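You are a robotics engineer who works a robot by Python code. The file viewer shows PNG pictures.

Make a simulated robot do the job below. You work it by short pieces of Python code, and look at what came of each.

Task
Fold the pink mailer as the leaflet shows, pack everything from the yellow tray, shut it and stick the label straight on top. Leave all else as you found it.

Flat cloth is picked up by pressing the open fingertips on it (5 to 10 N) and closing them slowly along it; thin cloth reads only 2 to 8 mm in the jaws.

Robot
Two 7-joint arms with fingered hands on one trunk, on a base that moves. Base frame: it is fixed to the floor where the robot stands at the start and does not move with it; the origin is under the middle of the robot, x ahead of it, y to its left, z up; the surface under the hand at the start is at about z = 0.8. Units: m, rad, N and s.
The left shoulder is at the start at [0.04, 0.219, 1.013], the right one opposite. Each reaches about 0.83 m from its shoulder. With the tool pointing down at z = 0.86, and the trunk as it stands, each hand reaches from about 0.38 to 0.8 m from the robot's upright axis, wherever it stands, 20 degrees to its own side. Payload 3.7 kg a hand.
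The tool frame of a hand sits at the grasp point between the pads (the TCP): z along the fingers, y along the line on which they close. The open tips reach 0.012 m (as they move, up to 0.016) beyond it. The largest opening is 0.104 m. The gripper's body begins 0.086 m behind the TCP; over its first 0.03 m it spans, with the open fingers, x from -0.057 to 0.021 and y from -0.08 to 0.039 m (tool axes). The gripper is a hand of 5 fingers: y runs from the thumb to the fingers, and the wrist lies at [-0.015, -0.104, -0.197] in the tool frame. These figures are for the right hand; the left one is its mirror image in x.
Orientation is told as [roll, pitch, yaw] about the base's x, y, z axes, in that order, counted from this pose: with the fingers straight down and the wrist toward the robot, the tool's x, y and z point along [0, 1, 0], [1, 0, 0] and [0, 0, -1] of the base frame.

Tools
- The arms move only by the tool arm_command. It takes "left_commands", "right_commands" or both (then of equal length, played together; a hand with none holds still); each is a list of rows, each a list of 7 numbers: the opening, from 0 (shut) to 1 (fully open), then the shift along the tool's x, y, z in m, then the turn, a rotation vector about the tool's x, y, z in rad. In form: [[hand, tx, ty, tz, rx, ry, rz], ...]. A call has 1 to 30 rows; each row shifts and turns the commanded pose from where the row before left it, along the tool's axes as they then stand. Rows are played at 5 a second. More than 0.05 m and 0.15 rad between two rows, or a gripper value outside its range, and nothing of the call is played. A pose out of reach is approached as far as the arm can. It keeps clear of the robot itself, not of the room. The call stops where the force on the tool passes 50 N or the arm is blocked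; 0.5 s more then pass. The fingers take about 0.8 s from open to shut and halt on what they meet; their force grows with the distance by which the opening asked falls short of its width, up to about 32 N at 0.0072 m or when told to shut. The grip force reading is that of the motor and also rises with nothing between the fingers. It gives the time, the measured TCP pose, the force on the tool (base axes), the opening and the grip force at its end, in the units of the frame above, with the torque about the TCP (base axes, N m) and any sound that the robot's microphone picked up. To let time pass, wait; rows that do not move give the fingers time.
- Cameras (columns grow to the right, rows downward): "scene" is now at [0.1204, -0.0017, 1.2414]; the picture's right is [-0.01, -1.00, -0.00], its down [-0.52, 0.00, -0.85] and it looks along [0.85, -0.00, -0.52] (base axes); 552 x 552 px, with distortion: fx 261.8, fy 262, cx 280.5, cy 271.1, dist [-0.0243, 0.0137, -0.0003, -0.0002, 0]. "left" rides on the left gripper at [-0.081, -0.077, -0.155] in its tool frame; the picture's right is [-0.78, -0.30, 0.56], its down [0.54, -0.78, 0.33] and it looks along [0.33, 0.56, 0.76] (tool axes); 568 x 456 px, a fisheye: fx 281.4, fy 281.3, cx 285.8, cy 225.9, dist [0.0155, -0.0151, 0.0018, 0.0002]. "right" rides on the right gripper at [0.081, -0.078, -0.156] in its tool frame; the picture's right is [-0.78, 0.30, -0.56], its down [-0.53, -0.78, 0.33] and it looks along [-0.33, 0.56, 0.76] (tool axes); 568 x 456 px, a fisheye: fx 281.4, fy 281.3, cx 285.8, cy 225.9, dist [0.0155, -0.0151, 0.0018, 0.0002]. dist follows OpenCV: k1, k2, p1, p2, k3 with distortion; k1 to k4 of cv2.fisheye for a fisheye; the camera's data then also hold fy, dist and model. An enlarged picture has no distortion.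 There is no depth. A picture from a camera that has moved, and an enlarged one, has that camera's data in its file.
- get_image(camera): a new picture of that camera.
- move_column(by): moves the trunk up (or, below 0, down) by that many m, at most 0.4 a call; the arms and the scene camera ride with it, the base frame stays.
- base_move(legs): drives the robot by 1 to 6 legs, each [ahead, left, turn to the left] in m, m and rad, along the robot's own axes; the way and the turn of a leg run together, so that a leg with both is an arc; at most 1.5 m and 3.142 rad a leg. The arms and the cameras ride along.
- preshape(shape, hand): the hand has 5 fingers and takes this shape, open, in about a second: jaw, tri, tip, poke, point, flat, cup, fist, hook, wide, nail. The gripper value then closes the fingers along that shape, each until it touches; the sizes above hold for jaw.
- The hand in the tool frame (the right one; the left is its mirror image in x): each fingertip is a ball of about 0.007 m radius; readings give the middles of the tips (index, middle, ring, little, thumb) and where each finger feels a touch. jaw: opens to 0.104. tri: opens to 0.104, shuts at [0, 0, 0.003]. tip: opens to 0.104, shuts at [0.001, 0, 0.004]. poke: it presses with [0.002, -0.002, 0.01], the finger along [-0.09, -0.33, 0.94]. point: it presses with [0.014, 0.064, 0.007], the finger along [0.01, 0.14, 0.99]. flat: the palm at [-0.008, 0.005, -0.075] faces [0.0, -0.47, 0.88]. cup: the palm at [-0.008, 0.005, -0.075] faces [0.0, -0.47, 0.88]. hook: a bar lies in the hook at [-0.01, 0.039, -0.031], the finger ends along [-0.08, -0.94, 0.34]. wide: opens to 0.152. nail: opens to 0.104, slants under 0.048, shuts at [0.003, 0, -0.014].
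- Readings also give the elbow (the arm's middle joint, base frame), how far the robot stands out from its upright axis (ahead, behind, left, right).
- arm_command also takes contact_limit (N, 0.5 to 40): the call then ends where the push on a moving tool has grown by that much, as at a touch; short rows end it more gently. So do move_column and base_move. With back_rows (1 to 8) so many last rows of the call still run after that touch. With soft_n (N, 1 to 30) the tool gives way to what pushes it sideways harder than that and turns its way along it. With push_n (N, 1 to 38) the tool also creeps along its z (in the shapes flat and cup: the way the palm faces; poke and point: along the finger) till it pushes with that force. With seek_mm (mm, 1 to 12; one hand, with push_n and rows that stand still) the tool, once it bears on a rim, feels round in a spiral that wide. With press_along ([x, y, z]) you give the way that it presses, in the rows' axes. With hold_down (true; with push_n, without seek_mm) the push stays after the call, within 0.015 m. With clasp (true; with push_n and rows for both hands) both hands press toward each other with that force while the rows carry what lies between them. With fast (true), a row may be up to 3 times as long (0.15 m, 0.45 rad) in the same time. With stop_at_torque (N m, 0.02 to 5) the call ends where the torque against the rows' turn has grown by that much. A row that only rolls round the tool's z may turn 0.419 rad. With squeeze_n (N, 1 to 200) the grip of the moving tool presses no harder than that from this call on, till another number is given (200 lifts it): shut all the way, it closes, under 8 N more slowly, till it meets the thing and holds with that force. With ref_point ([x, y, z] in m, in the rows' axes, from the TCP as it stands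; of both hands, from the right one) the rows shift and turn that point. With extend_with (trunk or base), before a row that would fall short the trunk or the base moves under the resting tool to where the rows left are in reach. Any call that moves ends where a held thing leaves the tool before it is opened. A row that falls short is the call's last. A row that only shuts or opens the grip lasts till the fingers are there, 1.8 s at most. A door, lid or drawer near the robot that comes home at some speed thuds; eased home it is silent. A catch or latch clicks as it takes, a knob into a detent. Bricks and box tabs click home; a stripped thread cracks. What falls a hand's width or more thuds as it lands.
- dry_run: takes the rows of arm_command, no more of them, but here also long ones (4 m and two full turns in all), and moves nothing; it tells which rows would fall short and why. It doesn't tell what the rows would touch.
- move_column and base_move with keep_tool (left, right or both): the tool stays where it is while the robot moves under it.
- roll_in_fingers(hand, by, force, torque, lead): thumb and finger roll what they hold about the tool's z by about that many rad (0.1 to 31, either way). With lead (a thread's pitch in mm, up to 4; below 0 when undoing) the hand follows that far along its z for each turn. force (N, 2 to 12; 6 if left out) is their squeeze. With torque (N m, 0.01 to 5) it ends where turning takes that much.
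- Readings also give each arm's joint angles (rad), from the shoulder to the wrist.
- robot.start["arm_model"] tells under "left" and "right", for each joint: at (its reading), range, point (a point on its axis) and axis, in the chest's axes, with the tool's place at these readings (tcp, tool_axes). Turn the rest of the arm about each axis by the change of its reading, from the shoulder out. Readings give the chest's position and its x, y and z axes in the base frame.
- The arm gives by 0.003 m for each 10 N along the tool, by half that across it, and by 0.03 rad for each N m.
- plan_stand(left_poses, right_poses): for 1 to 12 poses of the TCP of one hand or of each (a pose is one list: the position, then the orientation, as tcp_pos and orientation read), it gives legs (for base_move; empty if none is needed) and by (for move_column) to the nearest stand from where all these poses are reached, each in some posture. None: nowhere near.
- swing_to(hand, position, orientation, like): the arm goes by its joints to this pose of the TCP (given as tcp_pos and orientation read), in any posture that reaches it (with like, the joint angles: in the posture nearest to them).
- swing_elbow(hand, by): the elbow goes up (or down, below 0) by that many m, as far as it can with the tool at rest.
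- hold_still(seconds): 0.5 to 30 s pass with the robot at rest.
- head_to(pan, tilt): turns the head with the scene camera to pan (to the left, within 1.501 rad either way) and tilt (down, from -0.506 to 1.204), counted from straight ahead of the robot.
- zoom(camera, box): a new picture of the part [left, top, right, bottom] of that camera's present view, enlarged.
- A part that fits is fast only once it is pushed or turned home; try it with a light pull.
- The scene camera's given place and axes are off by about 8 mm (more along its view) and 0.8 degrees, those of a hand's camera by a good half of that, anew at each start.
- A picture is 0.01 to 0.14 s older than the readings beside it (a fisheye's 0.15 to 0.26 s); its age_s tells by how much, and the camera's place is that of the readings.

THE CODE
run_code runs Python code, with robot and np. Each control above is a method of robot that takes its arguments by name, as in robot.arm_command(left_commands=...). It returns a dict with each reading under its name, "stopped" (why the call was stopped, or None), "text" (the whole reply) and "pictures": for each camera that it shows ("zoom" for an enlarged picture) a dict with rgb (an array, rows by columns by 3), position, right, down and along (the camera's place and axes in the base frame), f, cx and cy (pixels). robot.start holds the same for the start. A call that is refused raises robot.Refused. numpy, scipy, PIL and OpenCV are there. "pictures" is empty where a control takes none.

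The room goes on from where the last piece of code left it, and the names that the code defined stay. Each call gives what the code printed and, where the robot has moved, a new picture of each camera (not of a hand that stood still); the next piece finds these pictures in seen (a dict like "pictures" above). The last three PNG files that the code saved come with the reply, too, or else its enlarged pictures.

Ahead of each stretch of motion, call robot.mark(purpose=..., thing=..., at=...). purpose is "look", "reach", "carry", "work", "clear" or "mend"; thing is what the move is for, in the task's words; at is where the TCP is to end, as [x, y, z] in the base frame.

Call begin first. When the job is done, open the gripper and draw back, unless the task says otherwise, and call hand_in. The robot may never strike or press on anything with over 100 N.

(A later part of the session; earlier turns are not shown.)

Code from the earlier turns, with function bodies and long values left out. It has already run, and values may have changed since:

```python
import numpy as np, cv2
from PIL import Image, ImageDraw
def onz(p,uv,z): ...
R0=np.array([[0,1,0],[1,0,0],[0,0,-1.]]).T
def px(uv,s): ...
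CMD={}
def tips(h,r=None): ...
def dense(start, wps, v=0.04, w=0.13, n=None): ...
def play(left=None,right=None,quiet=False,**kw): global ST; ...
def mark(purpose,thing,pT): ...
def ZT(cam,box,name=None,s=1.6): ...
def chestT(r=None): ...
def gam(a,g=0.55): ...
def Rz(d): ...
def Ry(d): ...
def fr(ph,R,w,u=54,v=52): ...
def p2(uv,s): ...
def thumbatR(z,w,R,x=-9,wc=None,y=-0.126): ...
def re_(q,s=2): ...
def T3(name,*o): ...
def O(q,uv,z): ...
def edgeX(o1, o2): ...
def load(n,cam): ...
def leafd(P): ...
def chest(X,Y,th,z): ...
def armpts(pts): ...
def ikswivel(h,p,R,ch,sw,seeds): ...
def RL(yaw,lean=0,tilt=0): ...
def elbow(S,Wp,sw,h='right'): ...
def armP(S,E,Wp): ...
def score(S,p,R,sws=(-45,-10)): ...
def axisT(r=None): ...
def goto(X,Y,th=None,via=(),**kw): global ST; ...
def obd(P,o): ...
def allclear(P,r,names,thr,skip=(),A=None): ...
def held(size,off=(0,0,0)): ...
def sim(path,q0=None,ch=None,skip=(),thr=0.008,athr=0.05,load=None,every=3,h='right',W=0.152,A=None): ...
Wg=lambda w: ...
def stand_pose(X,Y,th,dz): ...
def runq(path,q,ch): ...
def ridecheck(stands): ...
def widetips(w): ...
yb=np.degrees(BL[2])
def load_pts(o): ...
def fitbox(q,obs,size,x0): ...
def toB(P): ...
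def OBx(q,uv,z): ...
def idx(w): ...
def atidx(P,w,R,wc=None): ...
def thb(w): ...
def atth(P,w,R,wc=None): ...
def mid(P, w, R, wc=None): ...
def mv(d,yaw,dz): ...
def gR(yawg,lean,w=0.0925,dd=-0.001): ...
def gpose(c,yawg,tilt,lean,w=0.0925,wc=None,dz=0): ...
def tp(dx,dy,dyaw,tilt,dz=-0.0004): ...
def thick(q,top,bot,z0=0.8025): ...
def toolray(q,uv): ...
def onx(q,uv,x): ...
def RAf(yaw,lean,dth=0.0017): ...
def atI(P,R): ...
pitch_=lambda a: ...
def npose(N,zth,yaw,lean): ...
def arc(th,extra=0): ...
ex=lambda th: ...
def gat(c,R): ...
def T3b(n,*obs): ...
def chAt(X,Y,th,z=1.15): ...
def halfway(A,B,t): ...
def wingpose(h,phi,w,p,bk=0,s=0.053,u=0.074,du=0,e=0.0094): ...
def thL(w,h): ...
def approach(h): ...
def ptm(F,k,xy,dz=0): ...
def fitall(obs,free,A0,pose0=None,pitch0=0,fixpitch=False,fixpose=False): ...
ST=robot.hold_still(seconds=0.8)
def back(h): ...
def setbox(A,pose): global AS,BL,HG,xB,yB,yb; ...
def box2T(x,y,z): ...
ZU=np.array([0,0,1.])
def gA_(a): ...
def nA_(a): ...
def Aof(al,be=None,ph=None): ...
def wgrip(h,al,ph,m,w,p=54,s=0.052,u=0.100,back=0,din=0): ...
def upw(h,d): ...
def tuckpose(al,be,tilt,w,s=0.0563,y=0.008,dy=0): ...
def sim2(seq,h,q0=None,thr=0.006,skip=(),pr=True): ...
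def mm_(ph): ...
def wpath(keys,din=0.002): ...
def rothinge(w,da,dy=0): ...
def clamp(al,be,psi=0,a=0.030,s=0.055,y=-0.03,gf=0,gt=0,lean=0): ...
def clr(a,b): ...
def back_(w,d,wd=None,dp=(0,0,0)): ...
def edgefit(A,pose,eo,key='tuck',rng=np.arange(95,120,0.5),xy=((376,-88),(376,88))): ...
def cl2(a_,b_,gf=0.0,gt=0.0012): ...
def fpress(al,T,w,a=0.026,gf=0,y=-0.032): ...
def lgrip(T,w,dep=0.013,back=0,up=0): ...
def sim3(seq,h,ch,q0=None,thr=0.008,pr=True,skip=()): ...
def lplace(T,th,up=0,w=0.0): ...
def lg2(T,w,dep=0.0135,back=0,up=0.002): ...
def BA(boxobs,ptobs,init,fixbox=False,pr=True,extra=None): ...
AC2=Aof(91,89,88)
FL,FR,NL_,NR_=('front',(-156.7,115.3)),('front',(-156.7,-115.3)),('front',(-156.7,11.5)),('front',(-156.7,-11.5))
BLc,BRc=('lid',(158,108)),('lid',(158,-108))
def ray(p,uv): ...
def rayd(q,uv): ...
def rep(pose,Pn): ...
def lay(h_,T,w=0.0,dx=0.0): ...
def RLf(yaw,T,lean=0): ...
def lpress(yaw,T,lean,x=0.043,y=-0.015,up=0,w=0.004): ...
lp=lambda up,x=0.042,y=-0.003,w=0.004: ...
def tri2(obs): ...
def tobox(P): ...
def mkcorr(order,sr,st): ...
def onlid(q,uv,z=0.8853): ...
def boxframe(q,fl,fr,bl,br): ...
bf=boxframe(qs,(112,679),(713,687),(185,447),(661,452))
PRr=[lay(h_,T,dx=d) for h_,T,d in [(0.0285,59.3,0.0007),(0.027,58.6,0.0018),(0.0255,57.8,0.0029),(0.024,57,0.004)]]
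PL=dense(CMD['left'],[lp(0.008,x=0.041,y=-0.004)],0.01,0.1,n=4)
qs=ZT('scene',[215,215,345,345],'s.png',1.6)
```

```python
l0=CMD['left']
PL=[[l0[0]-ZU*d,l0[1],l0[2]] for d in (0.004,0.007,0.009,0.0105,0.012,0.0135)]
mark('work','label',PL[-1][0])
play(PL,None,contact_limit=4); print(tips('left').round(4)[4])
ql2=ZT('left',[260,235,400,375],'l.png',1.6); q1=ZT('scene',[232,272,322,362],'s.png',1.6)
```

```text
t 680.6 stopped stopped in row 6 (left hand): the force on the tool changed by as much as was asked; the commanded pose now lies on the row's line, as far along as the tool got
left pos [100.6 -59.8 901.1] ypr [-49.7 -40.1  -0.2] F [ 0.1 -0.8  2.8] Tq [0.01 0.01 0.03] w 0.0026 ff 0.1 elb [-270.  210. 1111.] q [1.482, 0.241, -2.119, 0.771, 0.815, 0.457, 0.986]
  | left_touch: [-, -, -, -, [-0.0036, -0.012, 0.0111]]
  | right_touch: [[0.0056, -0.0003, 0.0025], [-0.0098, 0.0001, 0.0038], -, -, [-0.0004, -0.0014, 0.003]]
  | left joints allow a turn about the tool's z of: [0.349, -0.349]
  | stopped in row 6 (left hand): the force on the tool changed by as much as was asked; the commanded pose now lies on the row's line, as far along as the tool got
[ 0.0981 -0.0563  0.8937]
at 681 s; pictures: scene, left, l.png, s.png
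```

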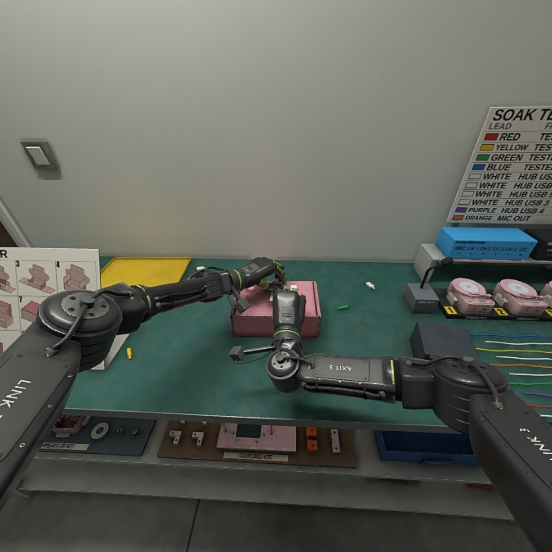

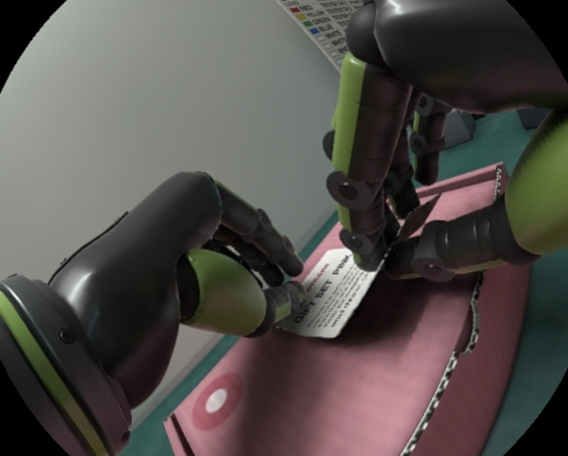

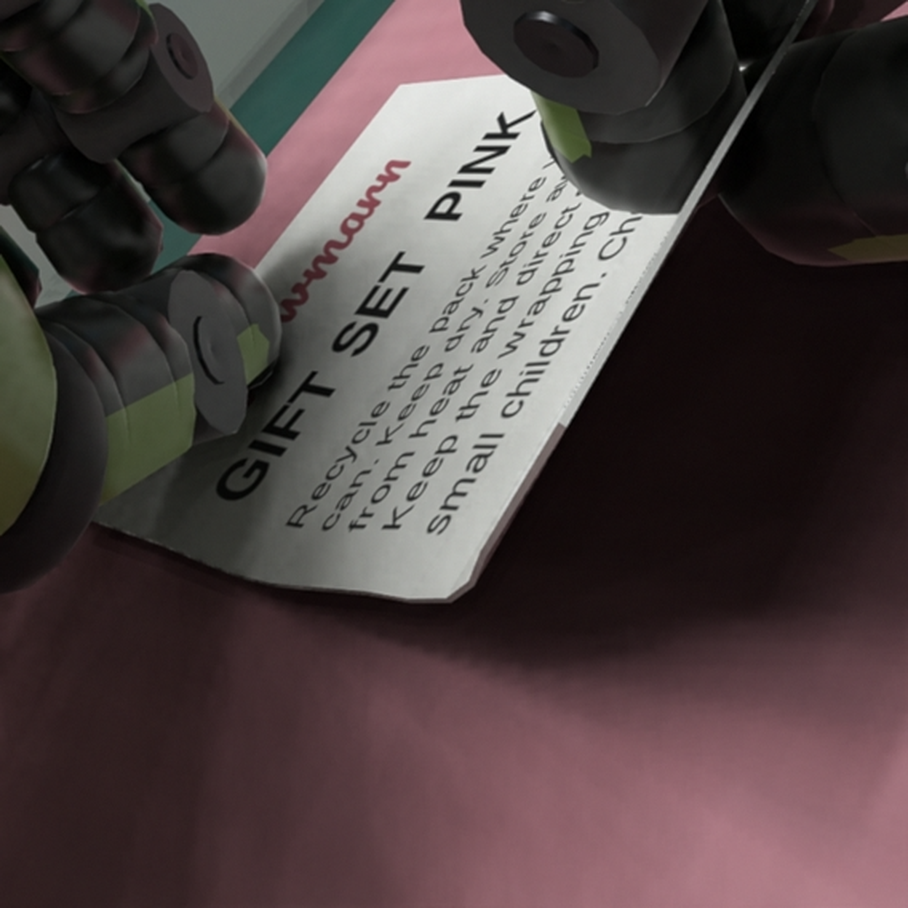

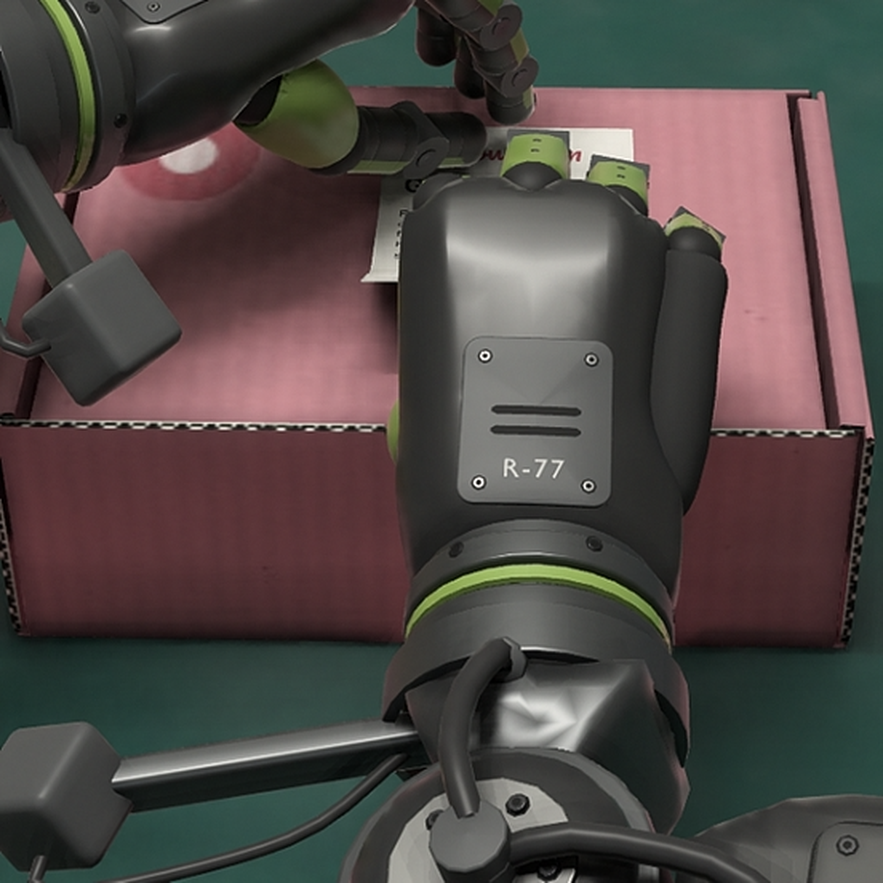

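```python
c=list(CMD['right']); th0=c[0]+c[1]@thL(0.0,'right'); print(th0,tips('right')[4])
def thpose(d,T,w):
    R=Rz(yb-1.3)@Ry(-T)@R0; return [th0+np.array(d)-R@thL(w,'right'),R,Wg(w)]
P=[thpose((0,0,0.001),57,0.008),thpose((-0.002,0,0.002),56,0.016),thpose((-0.010,0,0.002),55,0.022),thpose((-0.022,0,0.003),54,0.026),thpose((-0.038,-0.002,0.007),53,0.028)]
P+=dense(P[-1],[[np.array([-0.075,-0.12,0.965]),RL(0,0,48),Wg(0.035)],[np.array([-0.12,-0.20,0.995]),RL(0,0,45),Wg(0.045)]],0.028,0.1)
LH=sim3([(0,CMD['left'])],'left',chestT(),pr=False)[0]
o=sim3([(i,w) for i,w in enumerate(P)],'right',chestT(),thr=0.012); print([clr(k,LH)[0] for k in o])
mark('clear','label',P[-1][0])
play(None,P)
ql2=ZT('left',[250,170,500,420],'l.png',1.6); q1=ZT('scene',[232,272,322,362],'s.png',1.6)
```

```text
[ 0.01500109 -0.0672821   0.90228023] [ 0.01607003 -0.06744352  0.90365884]
0 [ 20 -67 915] [ 1.12  0.25 -1.66  1.49 -0.55 -1.37  1.81] e0 wr [-203  -77  935] el [-290 -347 1008] {'front': 'thumb2 6', 'lid': 'thumb2 10', 'tuck': 'thumb2 10'} 
1 [ 20 -67 919] [ 1.13  0.26 -1.64  1.51 -0.52 -1.37  1.79] e0 wr [-202  -77  943] el [-289 -349 1011] {'front': 'thumb2 9'} 
2 [ 14 -68 922] [ 1.13  0.27 -1.64  1.54 -0.5  -1.38  1.77] e0 wr [-208  -77  949] el [-289 -352 1012] {'front': 'thumb3 12'} 
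3 [  4 -68 924] [ 1.13  0.28 -1.63  1.59 -0.48 -1.41  1.74] e0 wr [-218  -77  956] el [-289 -356 1013]  
4 [-11 -70 929] [ 1.13  0.3  -1.63  1.67 -0.46 -1.46  1.71] e0 wr [-232  -79  964] el [-291 -362 1014]  
5 [-33 -82 940] [ 1.14  0.36 -1.62  1.81 -0.42 -1.51  1.67] e0 wr [-252  -93  981] el [-294 -382 1019]  
6 [-52 -97 951] [ 1.15  0.43 -1.61  1.93 -0.38 -1.55  1.63] e0 wr [-271 -110  998] el [-298 -401 1025]  
7 [ -70 -114  962] [ 1.16  0.5  -1.6   2.04 -0.34 -1.57  1.6 ] e0 wr [-287 -128 1014] el [-304 -421 1031]  
8 [ -84 -132  971] [ 1.17  0.56 -1.58  2.14 -0.31 -1.59  1.58] e0 wr [-300 -147 1027] el [-311 -440 1038]  
9 [ -98 -153  980] [ 1.18  0.64 -1.57  2.23 -0.28 -1.61  1.57] e0 wr [-313 -168 1039] el [-321 -461 1045]  
10 [-110 -175  988] [ 1.19  0.73 -1.56  2.31 -0.25 -1.6   1.56] e0 wr [-324 -190 1050] el [-335 -484 1054]  
11 [-120 -200  995] [ 1.2   0.83 -1.55  2.38 -0.21 -1.57  1.56] e0 wr [-333 -215 1061] el [-352 -508 1065]  
[37, 34, 35, 41, 46, 64, 82, 100, 117, 138, 162, 189]
t 683.6 stopped None
right pos [-120.8 -198.5  997. ] ypr [ -0.2 -45.1   0.3] F [-0.4 -0.   0.4] Tq [0.01 0.01 0.01] w 0.0452 ff 0.0 elb [-354. -508. 1064.] q [1.199, 0.815, -1.539, 2.384, -0.215, -1.58, 1.557]
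  | left_touch: [-, -, -, -, [-0.0048, -0.0132, 0.0119]]
  | right_touch: [-, -, -, -, [0.0002, -0.0253, 0.0008]]
  | right joints allow a turn about the tool's z of: [1.396, -1.745]
at 684 s; pictures: scene, right, l.png, s.png
```

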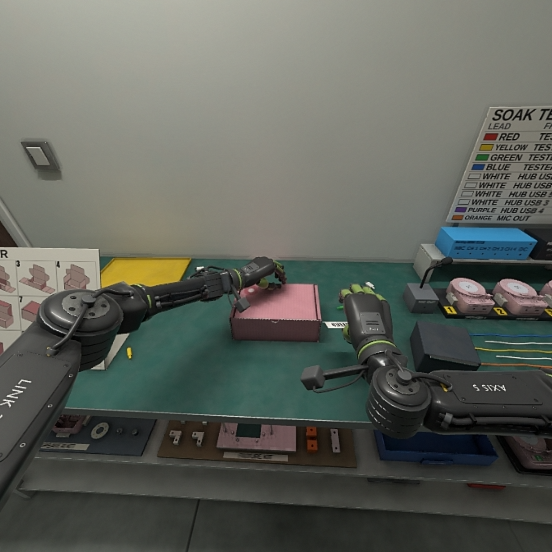

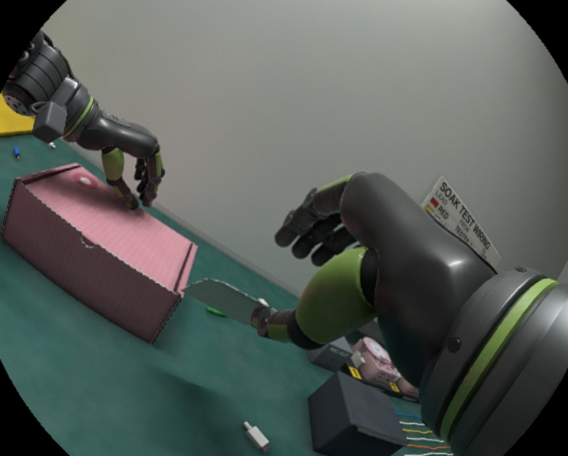

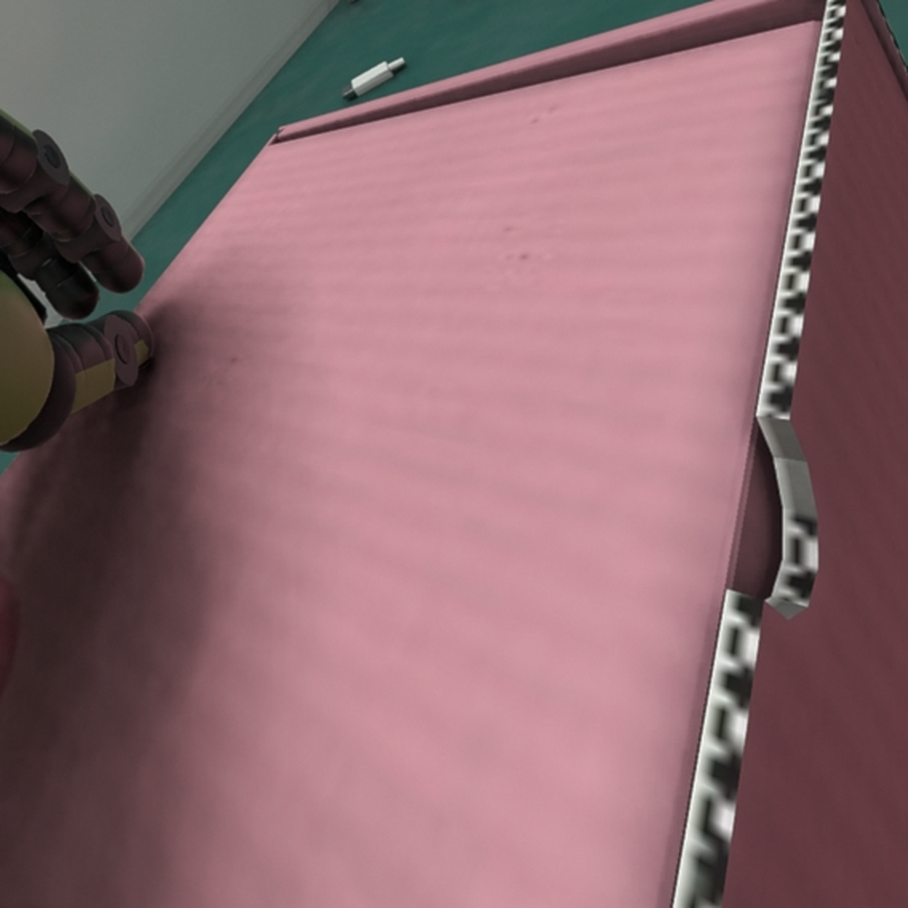

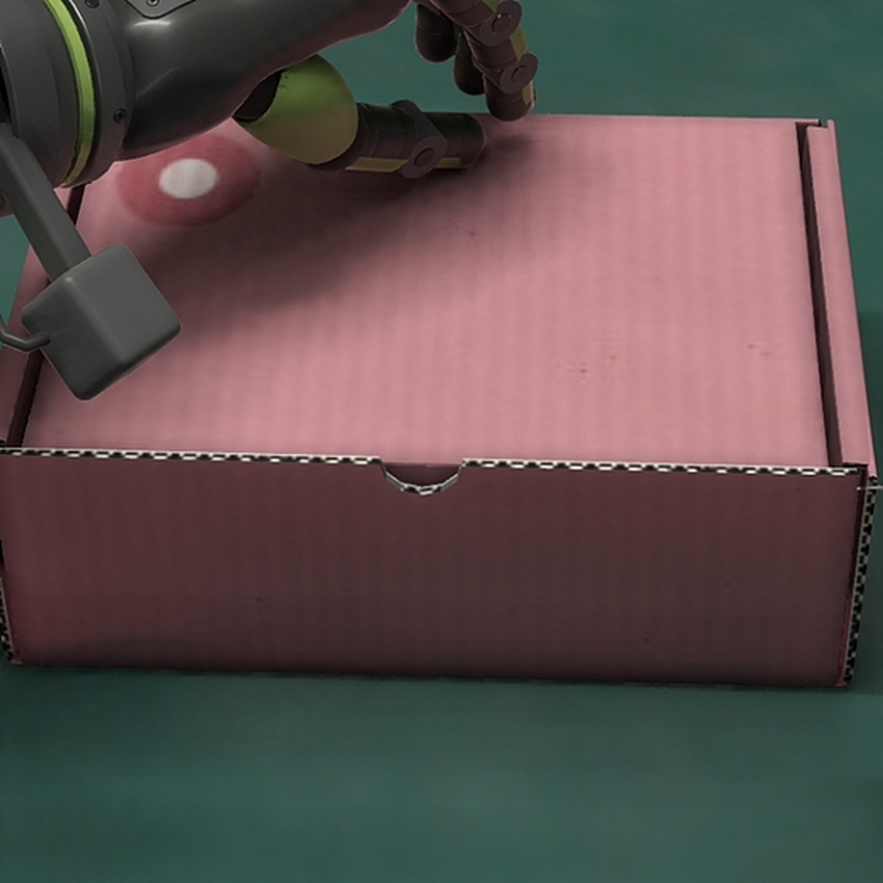

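```python
print(ST['text'])
qr1=ZT('right',[160,230,330,400],'r.png',1.6); q1=ZT('scene',[305,280,385,360],'s.png',1.6); 
Image.fromarray(gam(qr1['rgb'],0.7)).resize((908,908),Image.LANCZOS).save('r.png')
```

```text
t: 683.6
left_tcp_pos: [0.7163, -0.1941, 0.9031]
left_orientation: [-0.005, -0.701, -1.194]
left_force: [-1.7, 0.9, 4.7]
left_torque: [0.0, 0.04, -0.02]
left_grip_width: 0.0024
left_finger_force: 0.0
left_shape: wide
left_fingertips: [[-0.0064, 0.0092, 0.0041], [0.0114, 0.0085, 0.0034], [0.0272, 0.0098, -0.0008], [0.0427, 0.0126, -0.012], [0.0005, -0.0103, 0.0041]]
left_touch: [-, -, -, -, [-0.0048, -0.0132, 0.0119]]
left_joint angles: [1.485, 0.237, -2.122, 0.766, 0.813, 0.459, 0.993]
left_elbow: [0.452, 0.1787, 1.107]
right_tcp_pos: [0.4632, -0.2555, 0.997]
right_orientation: [0.006, -0.787, -0.327]
right_force: [-0.4, 0.1, 0.4]
right_torque: [0.01, 0.01, 0.01]
right_grip_width: 0.0452
right_finger_force: 0.0
right_shape: wide
right_fingertips: [[0.0064, 0.0295, 0.0044], [-0.0106, 0.0293, 0.0041], [-0.0273, 0.03, -0.0006], [-0.0418, 0.0322, -0.013], [-0.0008, -0.0314, 0.003]]
right_touch: [-, -, -, -, [0.0002, -0.0253, 0.0008]]
right_joint angles: [1.199, 0.815, -1.539, 2.384, -0.215, -1.58, 1.557]
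right_elbow: [0.1439, -0.4746, 1.0643]
right joints allow a turn about the tool's z of: [1.396, -1.745]
trunk travel left (down, up): [-0.383, 0.088]
robot x, y, heading: [0.0331, 0.0177, -0.299]
stands out: [0.764, 0.355, 0.354, 0.5]
chest position: [0.0337, 0.0195, 1.1449]
chest axes: [[0.9536, -0.3012, -0.0018], [0.3012, 0.9536, 0.0002], [0.0016, -0.0007, 1.0]]
head pan, tilt: [0.0, 0.602]
at 684 s; pictures: s.png, r.png
```

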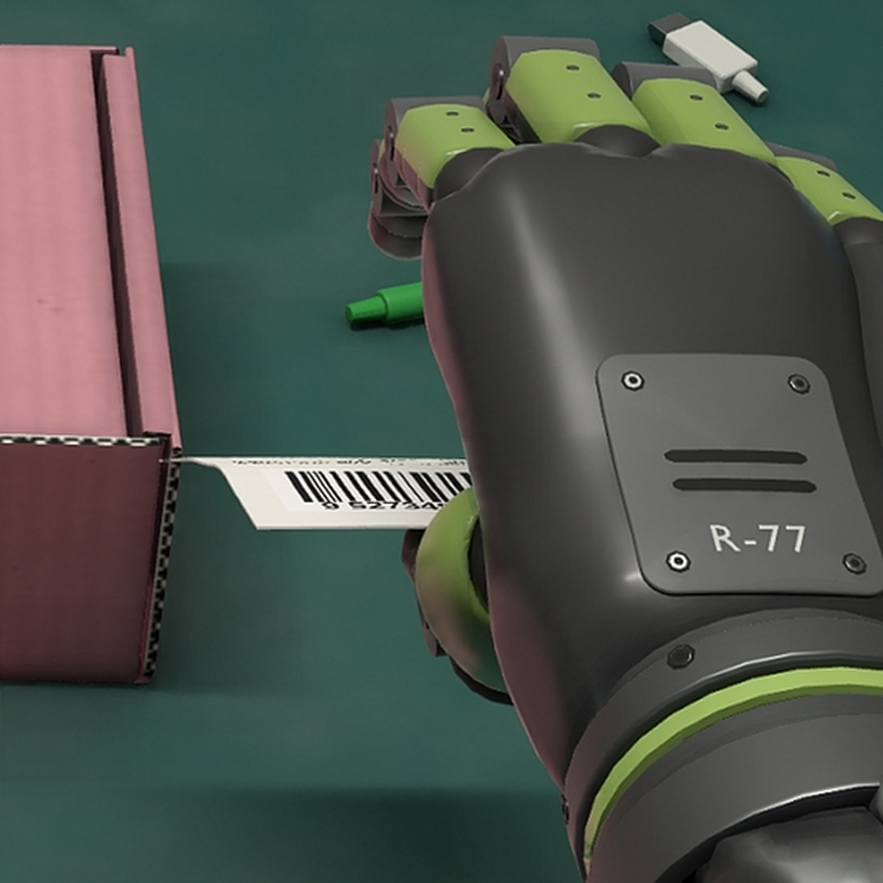

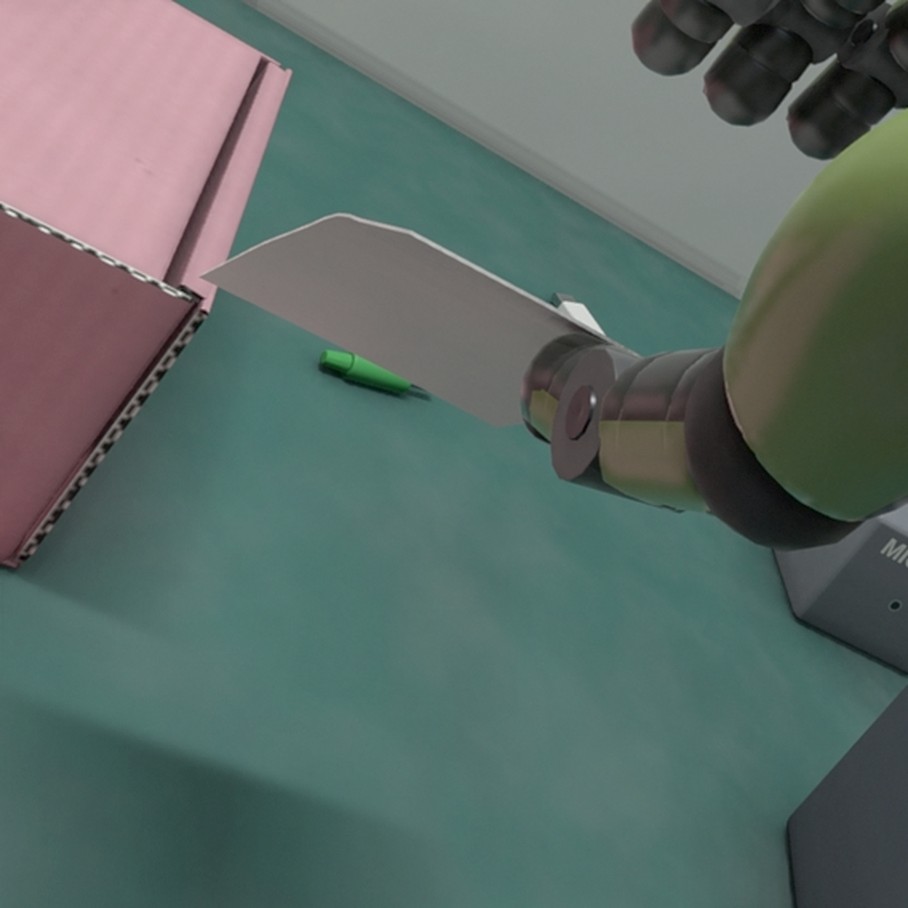

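```python
qs=ZT('scene',[215,230,375,390],'s.png',1.6); qrw=ZT('right',[0,130,300,400],'rw.png',1.6)
C={c:(np.eye(3),np.zeros(3)) for c in ('scene','left','right')}
fl=tri2([('scene',q1,(160,460)),('right',qr1,(200,275))]); nl=tri2([('scene',q1,(258,528)),('right',qr1,(410,232))]); nl2=tri2([('scene',q1,(258,528)),('right',qr1,(345,214))])
k1=tri2([('scene',q1,(215,468)),('right',qr1,(345,214))])
def resid(P,obs): return [round(float(np.linalg.norm(np.cross(P-q['position'],rayd(q,uv)))*1000),1) for q,uv in obs]
print('fl',fl,resid(fl,[(q1,(160,460)),(qr1,(200,275))])); print('nl',nl,resid(nl,[(q1,(258,528))])); print('nl2',nl2,resid(nl2,[(q1,(258,528))])); print('k1',k1,resid(k1,[(q1,(215,468))]))
print(np.linalg.norm(fl-nl),np.linalg.norm(k1-nl),tips('right')[4])
```

```text
fl [-0.06202059 -0.15649712  0.90890783] [1.8, 1.8]
nl [-0.14644659 -0.16071011  0.98009065] [1.2]
nl2 [-0.14079662 -0.1578297   0.97478672] [5.3]
k1 [-0.11552933 -0.15887935  0.96265291] [0.4]
0.1105101471847553 0.03554298102599294 [-0.14086323 -0.19921381  0.97264004]
at 684 s; pictures: s.png, rw.png
```

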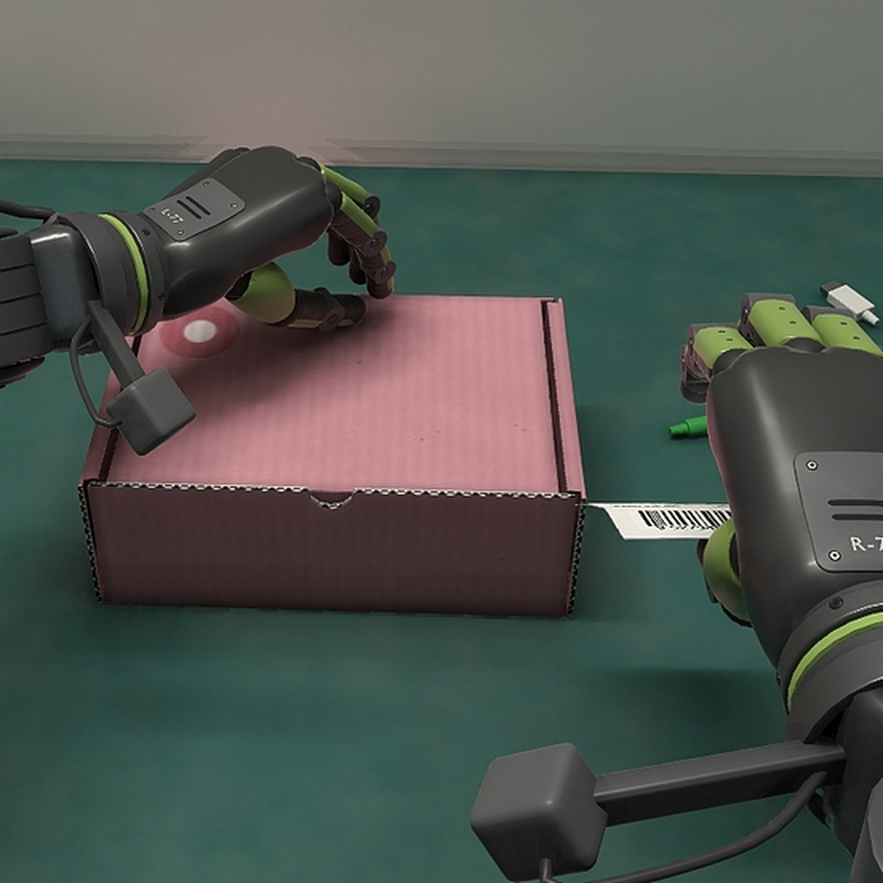

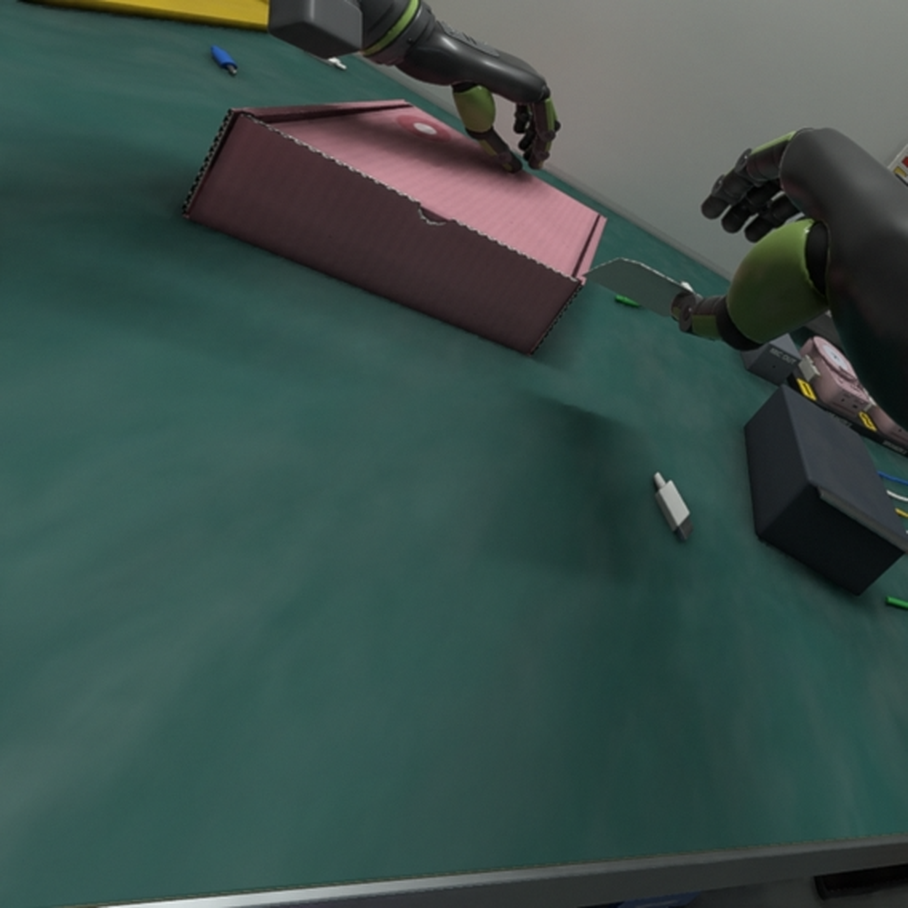

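```python
bo=[('scene',qs,(88,482),*FL),('scene',qs,(574,496),*FR),('scene',qs,(307,490),*NL_),('scene',qs,(354,492),*NR_),('scene',qs,(543,300),*BRc),
('right',qrw,(238,112),*FL),('right',qrw,(581,282),*FR),('right',qrw,(420,206),*NL_),('right',qrw,(451,220),*NR_),('right',qr1,(265,58),*BRc),('right',qr1,(196,298),*FR)]
po=[('right',qr1,(200,275),'fl'),('scene',q1,(160,460),'fl'),('right',qr1,(498,427),'fr'),('right',qr1,(410,232),'nl'),('scene',q1,(258,528),'nl')]
init={'fl':fl,'fr':fl+np.array([0,-0.076,0]),'nl':nl}
ex_=lambda Pn:[(np.linalg.norm(Pn['fl']-Pn['fr'])-0.0762)*1000/0.2,(Pn['fl']-Pn['fr'])@(Pn['fl']-Pn['nl'])/0.0762*1000/0.5,(np.linalg.norm(Pn['fl']-Pn['nl'])-0.1135)*1000/0.5]
pose,C,Pn=BA(bo,po,init,extra=ex_); rep(pose,Pn)
setbox(AC2,pose)
print(CMD['left'][0],tips('left')[4],tobox(tips('left')[4]))
```

```text
pose [ 41.1 -48.7  -1.2] res [0.5 1.4 0.5 0.8 0.4 1.4 0.8 2.3 0.8 0.9 0.9 0.8 1.3 0.4 0.3 0.2]
fl [ -58.5 -156.4  905.7] box [ -97.3 -109.8  905.7]
fr [ -56.4 -232.5  903.5] box [ -93.6 -185.8  903.5]
nl [-145.2 -160.8  978.8] box [-183.9 -116.   978.8]
edge yaw 2.757887202838768 roll 1.6909273624239978 side yaw 4.142193344122431 pitch -40.058065551922816 0.11350078699413926
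[ 0.1001604  -0.05852003  0.90020734] [ 0.09661678 -0.05550129  0.8933216 ] [ 55.6  -5.6 893.3]
at 684 s; pictures: none, as the robot has not moved
```

```python
RY=yb-2.0
def rthumb(P,T,w,yaw=None):
    R=Rz(RY if yaw is None else yaw)@Ry(-T)@R0; return [np.array(P)-R@thL(w,'right'),R,Wg(w)]
c=list(CMD['right']); l0=list(CMD['left'])
tgt=rthumb(box2T(-0.040,-0.0195,0.956),50,0.018)
wr=[[c[0]+np.array([0.03,0.035,0.004]),halfway(c[1],tgt[1],0.5),Wg(0.028)],[tgt[0]+np.array([-0.035,-0.025,0.012]),tgt[1],Wg(0.018)],tgt]
lw=Wg(0.004)
wl=[[l0[0]+ZU*0.018,l0[1],l0[2]],[lp(0.035,x=0.043,y=0.04)[0],l0[1],l0[2]]]
PRr=dense(c,wr,0.016,0.06); PL=dense(l0,wl,0.012,0.1); PL=PL+[PL[-1]]*(len(PRr)-len(PL))
oL=sim3([(i,w) for i,w in enumerate(PL)],'left',chestT(),pr=False); oR=sim3([(i,w) for i,w in enumerate(PRr)],'right',chestT(),pr=False); print(len(PRr),[clr(a,b)[0] for a,b in zip(oL,oR)])
mark('mend','label',tgt[0])
play(PL,PRr); print(tips('right')[4])
qr1=ZT('right',[130,200,330,400],'r.png',1.6); qs=ZT('scene',[215,230,345,360],'s.png',1.6); ql1=ZT('left',[290,170,560,440],'l.png',1.6)
```

```text
12 [174, 162, 154, 151, 150, 139, 123, 107, 91, 76, 61, 45]
t 686.9 stopped None
left pos [ 88.4 -15.3 936.6] ypr [-49.8 -40.   -0.2] F [0.7 1.  0. ] Tq [ 0.02 -0.03  0.03] w 0.0041 ff 0.1 elb [-283.  260. 1138.] q [1.59, 0.4, -2.128, 0.97, 0.784, 0.435, 1.004]
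right pos [  8.6 -66.6 969.7] ypr [ -3.2 -50.    0.1] F [ 0.1 -0.6  0.4] Tq [ 0.03 -0.03  0.  ] w 0.0163 ff 0.0 elb [-283. -357. 1039.] q [1.218, 0.278, -1.55, 1.656, -0.3, -1.452, 1.613]
  | right_touch: [-, -, -, -, [0.0005, -0.0092, -0.0004]]
  | left joints allow a turn about the tool's z of: [0.524, -0.349]
  | right joints allow a turn about the tool's z of: [2.094, -1.745]
[ 6.09318948e-04 -6.57703899e-02  9.55512506e-01]
at 688 s; pictures: scene, right, left, r.png, s.png, l.png
```

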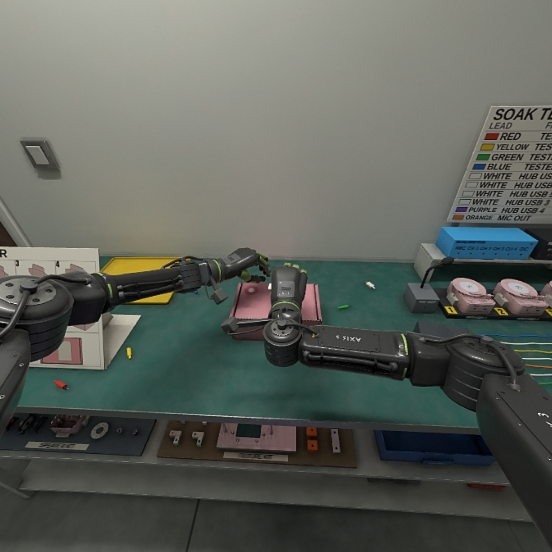

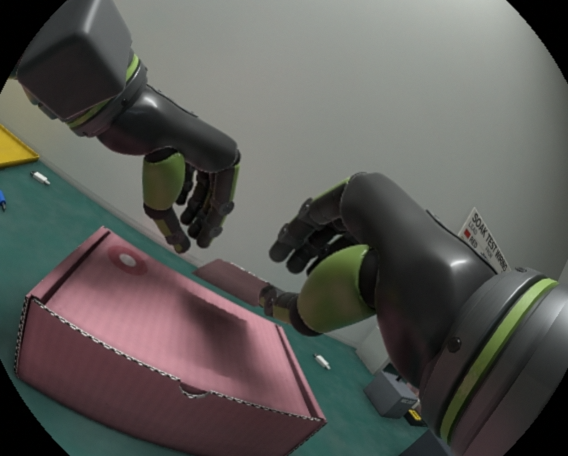

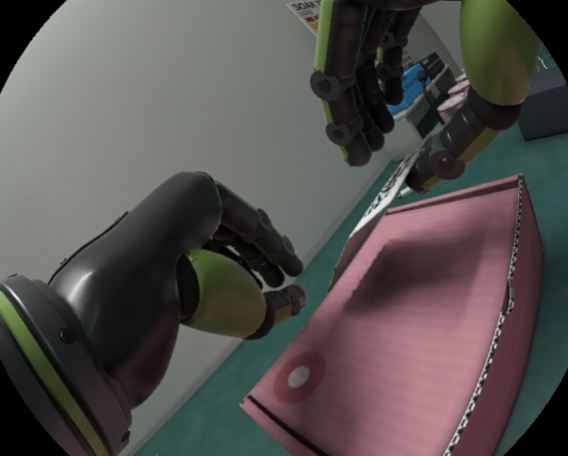

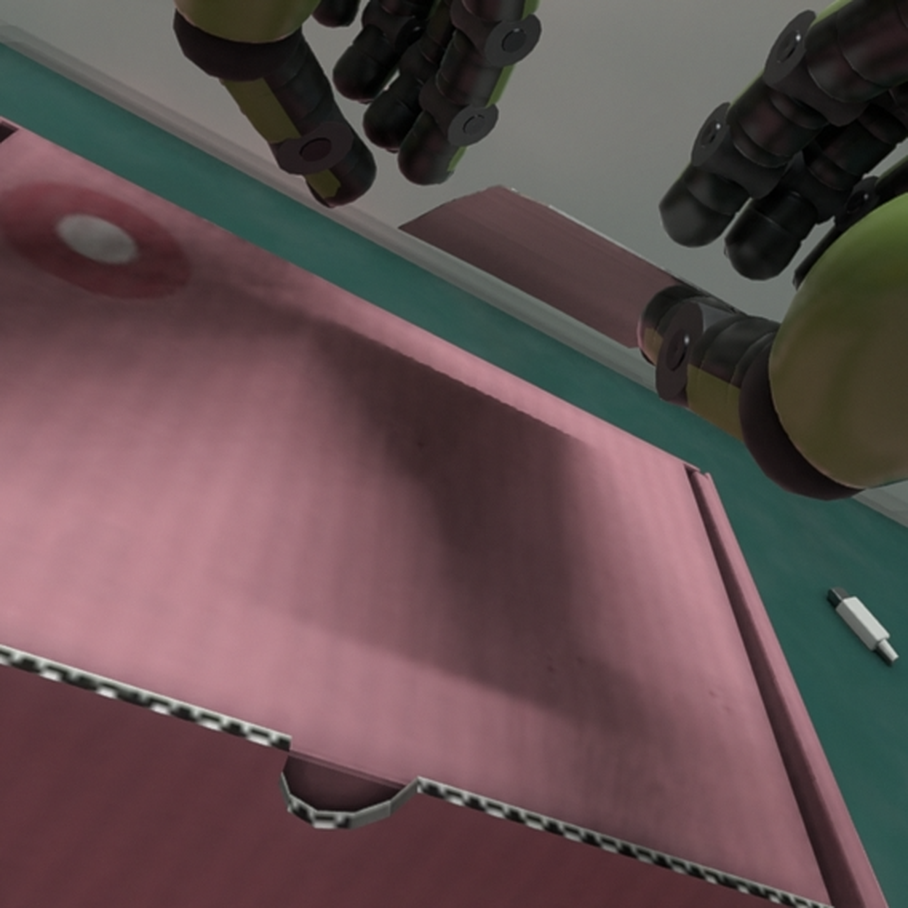

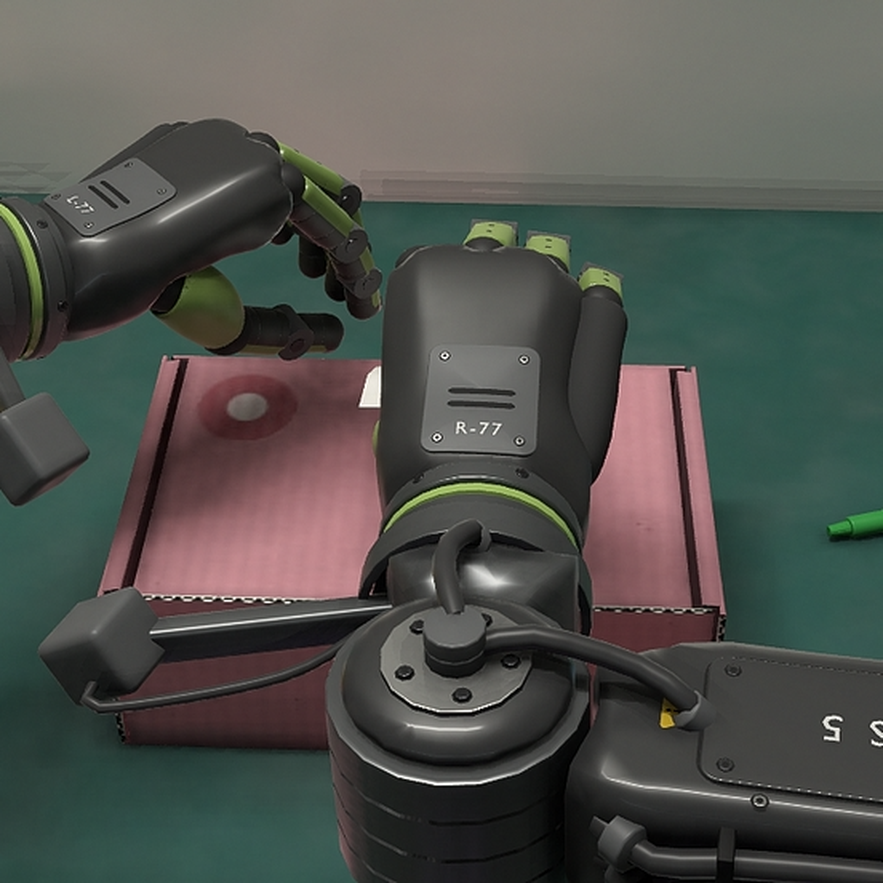

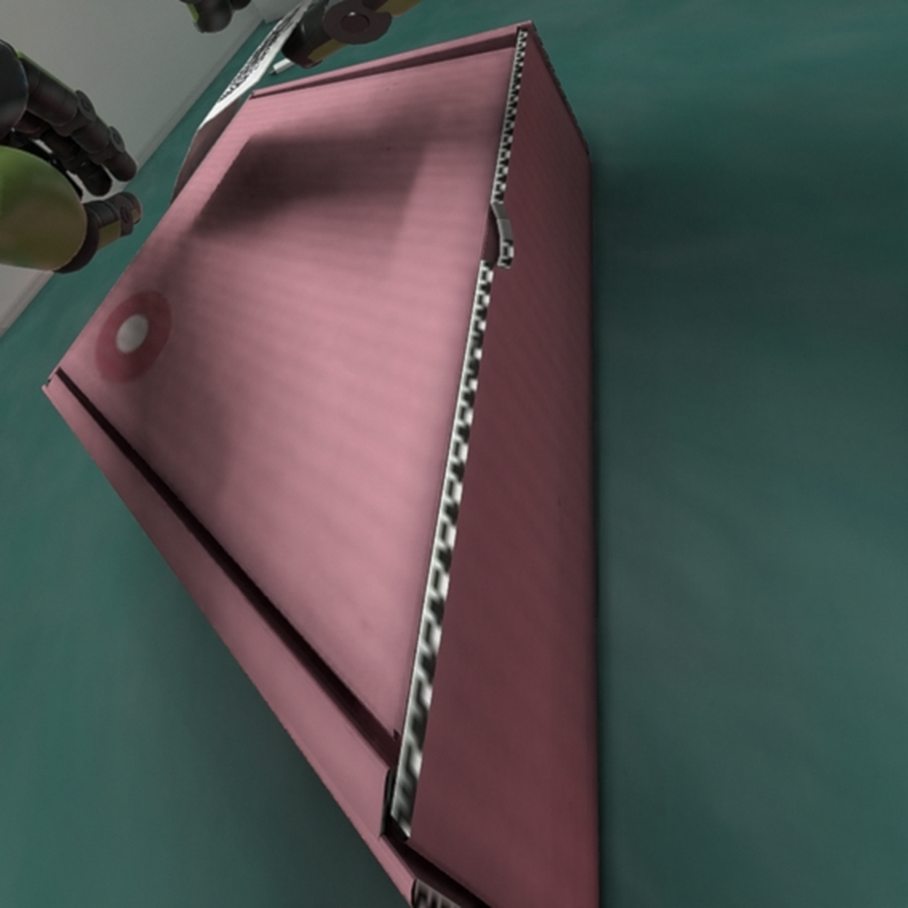

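```python
ql2=ZT('left',[300,140,460,300],'l.png',1.6)
```

```text
at 688 s; pictures: l.png
```

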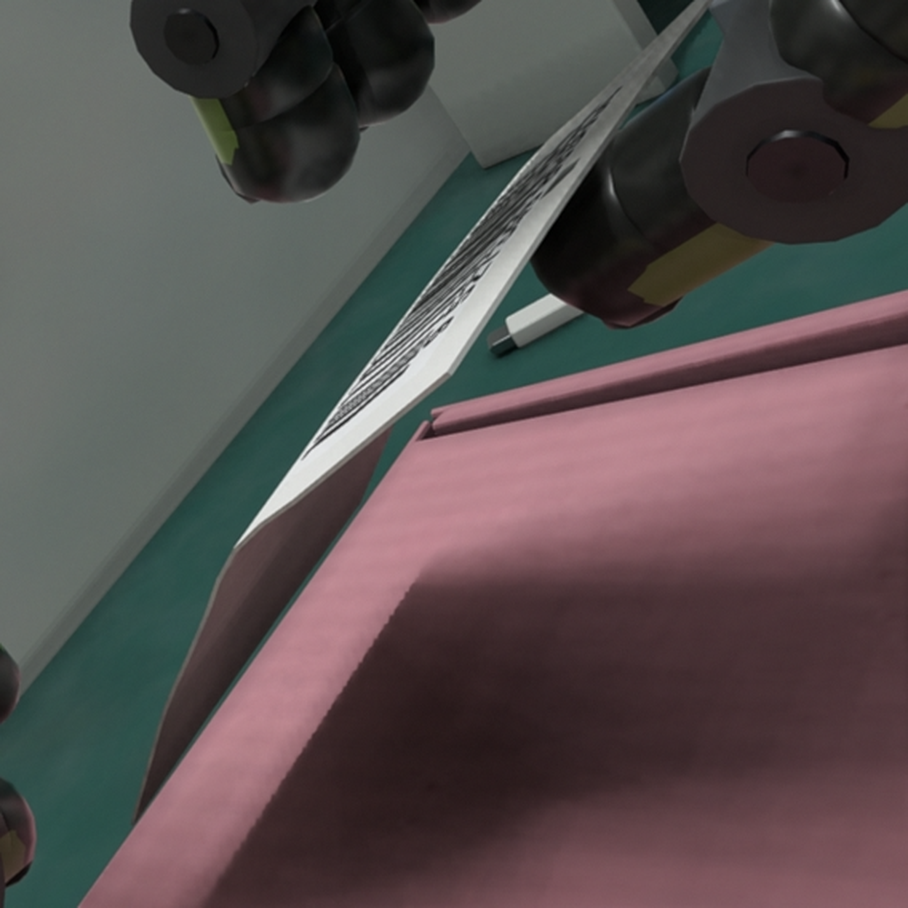

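```python
bo=[('scene',qs,(717,610),*FR),('scene',qs,(186,358),*BLc),('scene',qs,(667,367),*BRc),
('right',qr1,(290,737),*NL_),('right',qr1,(418,779),*NR_),('right',qr1,(686,464),*BRc),('right',qr1,(18,129),*BLc),
('left',ql1,(400,833),*FL),('left',ql1,(523,30),*FR),('left',ql1,(486,262),*NL_),('left',ql1,(496,203),*NR_),('left',ql1,(63,372),*BLc),('left',ql2,(418,440),*BRc)]
po=[('right',qr1,(399,228),'fl'),('left',ql2,(133,826),'fl'),('right',qr1,(633,347),'fr'),('left',ql2,(364,499),'fr'),('right',qr1,(549,204),'nl'),('scene',qs,(359,407),'nl'),('left',ql2,(451,373),'nl')]
init={'fl':(0.095,-0.03,0.91),'fr':(0.095,-0.107,0.91),'nl':(-0.005,-0.03,0.965)}
ex_=lambda Pn:[(np.linalg.norm(Pn['fl']-Pn['fr'])-0.0762)*1000/0.2,(Pn['fl']-Pn['fr'])@(Pn['fl']-Pn['nl'])/0.0762*1000/0.5]
pose,C,Pn=BA(bo,po,init,extra=ex_); rep(pose,Pn)
```

```text
pose [ 41.7 -48.9  -1. ] res [0.8 1.1 0.9 1.1 2.  2.5 2.3 0.5 0.4 1.3 0.9 0.7 2.7 4.4 2.1 3.8 4.4 2.
 2.1 0.5]
fl [ 69.3 -21.7 920.9] box [ 27.1  27.7 920.9]
fr [ 75.7 -97.4 918.2] box [ 34.8 -47.9 918.2]
nl [ -7.3 -29.2 964.9] box [-49.3  18.9 964.9]
edge yaw 5.793913890467838 roll 2.075551491312726 side yaw 6.622400873483166 pitch -29.72703957898339 0.08865015434686942
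at 688 s; pictures: none, as the robot has not moved
```

```python
qr1=ZT('right',[180,225,290,335],'r.png',1.6); ql2=ZT('left',[300,140,460,300],'l.png',1.6); q1=ZT('scene',[250,270,290,310],'s.png',1.6)
qrw=ZT('right',[0,160,330,456],'rw.png',1.6)
Image.fromarray(gam(qr1['rgb'],0.7)).resize((908,908),Image.LANCZOS).save('r.png'); Image.fromarray(gam(ql2['rgb'],0.7)).resize((908,908),Image.LANCZOS).save('l.png')
print(qr1['position'],ql2['position'])
```

```text
[-0.15874972  0.02307835  1.01025053] [-0.07112019  0.05104429  1.00208821]
at 688 s; pictures: rw.png, r.png, l.png
```

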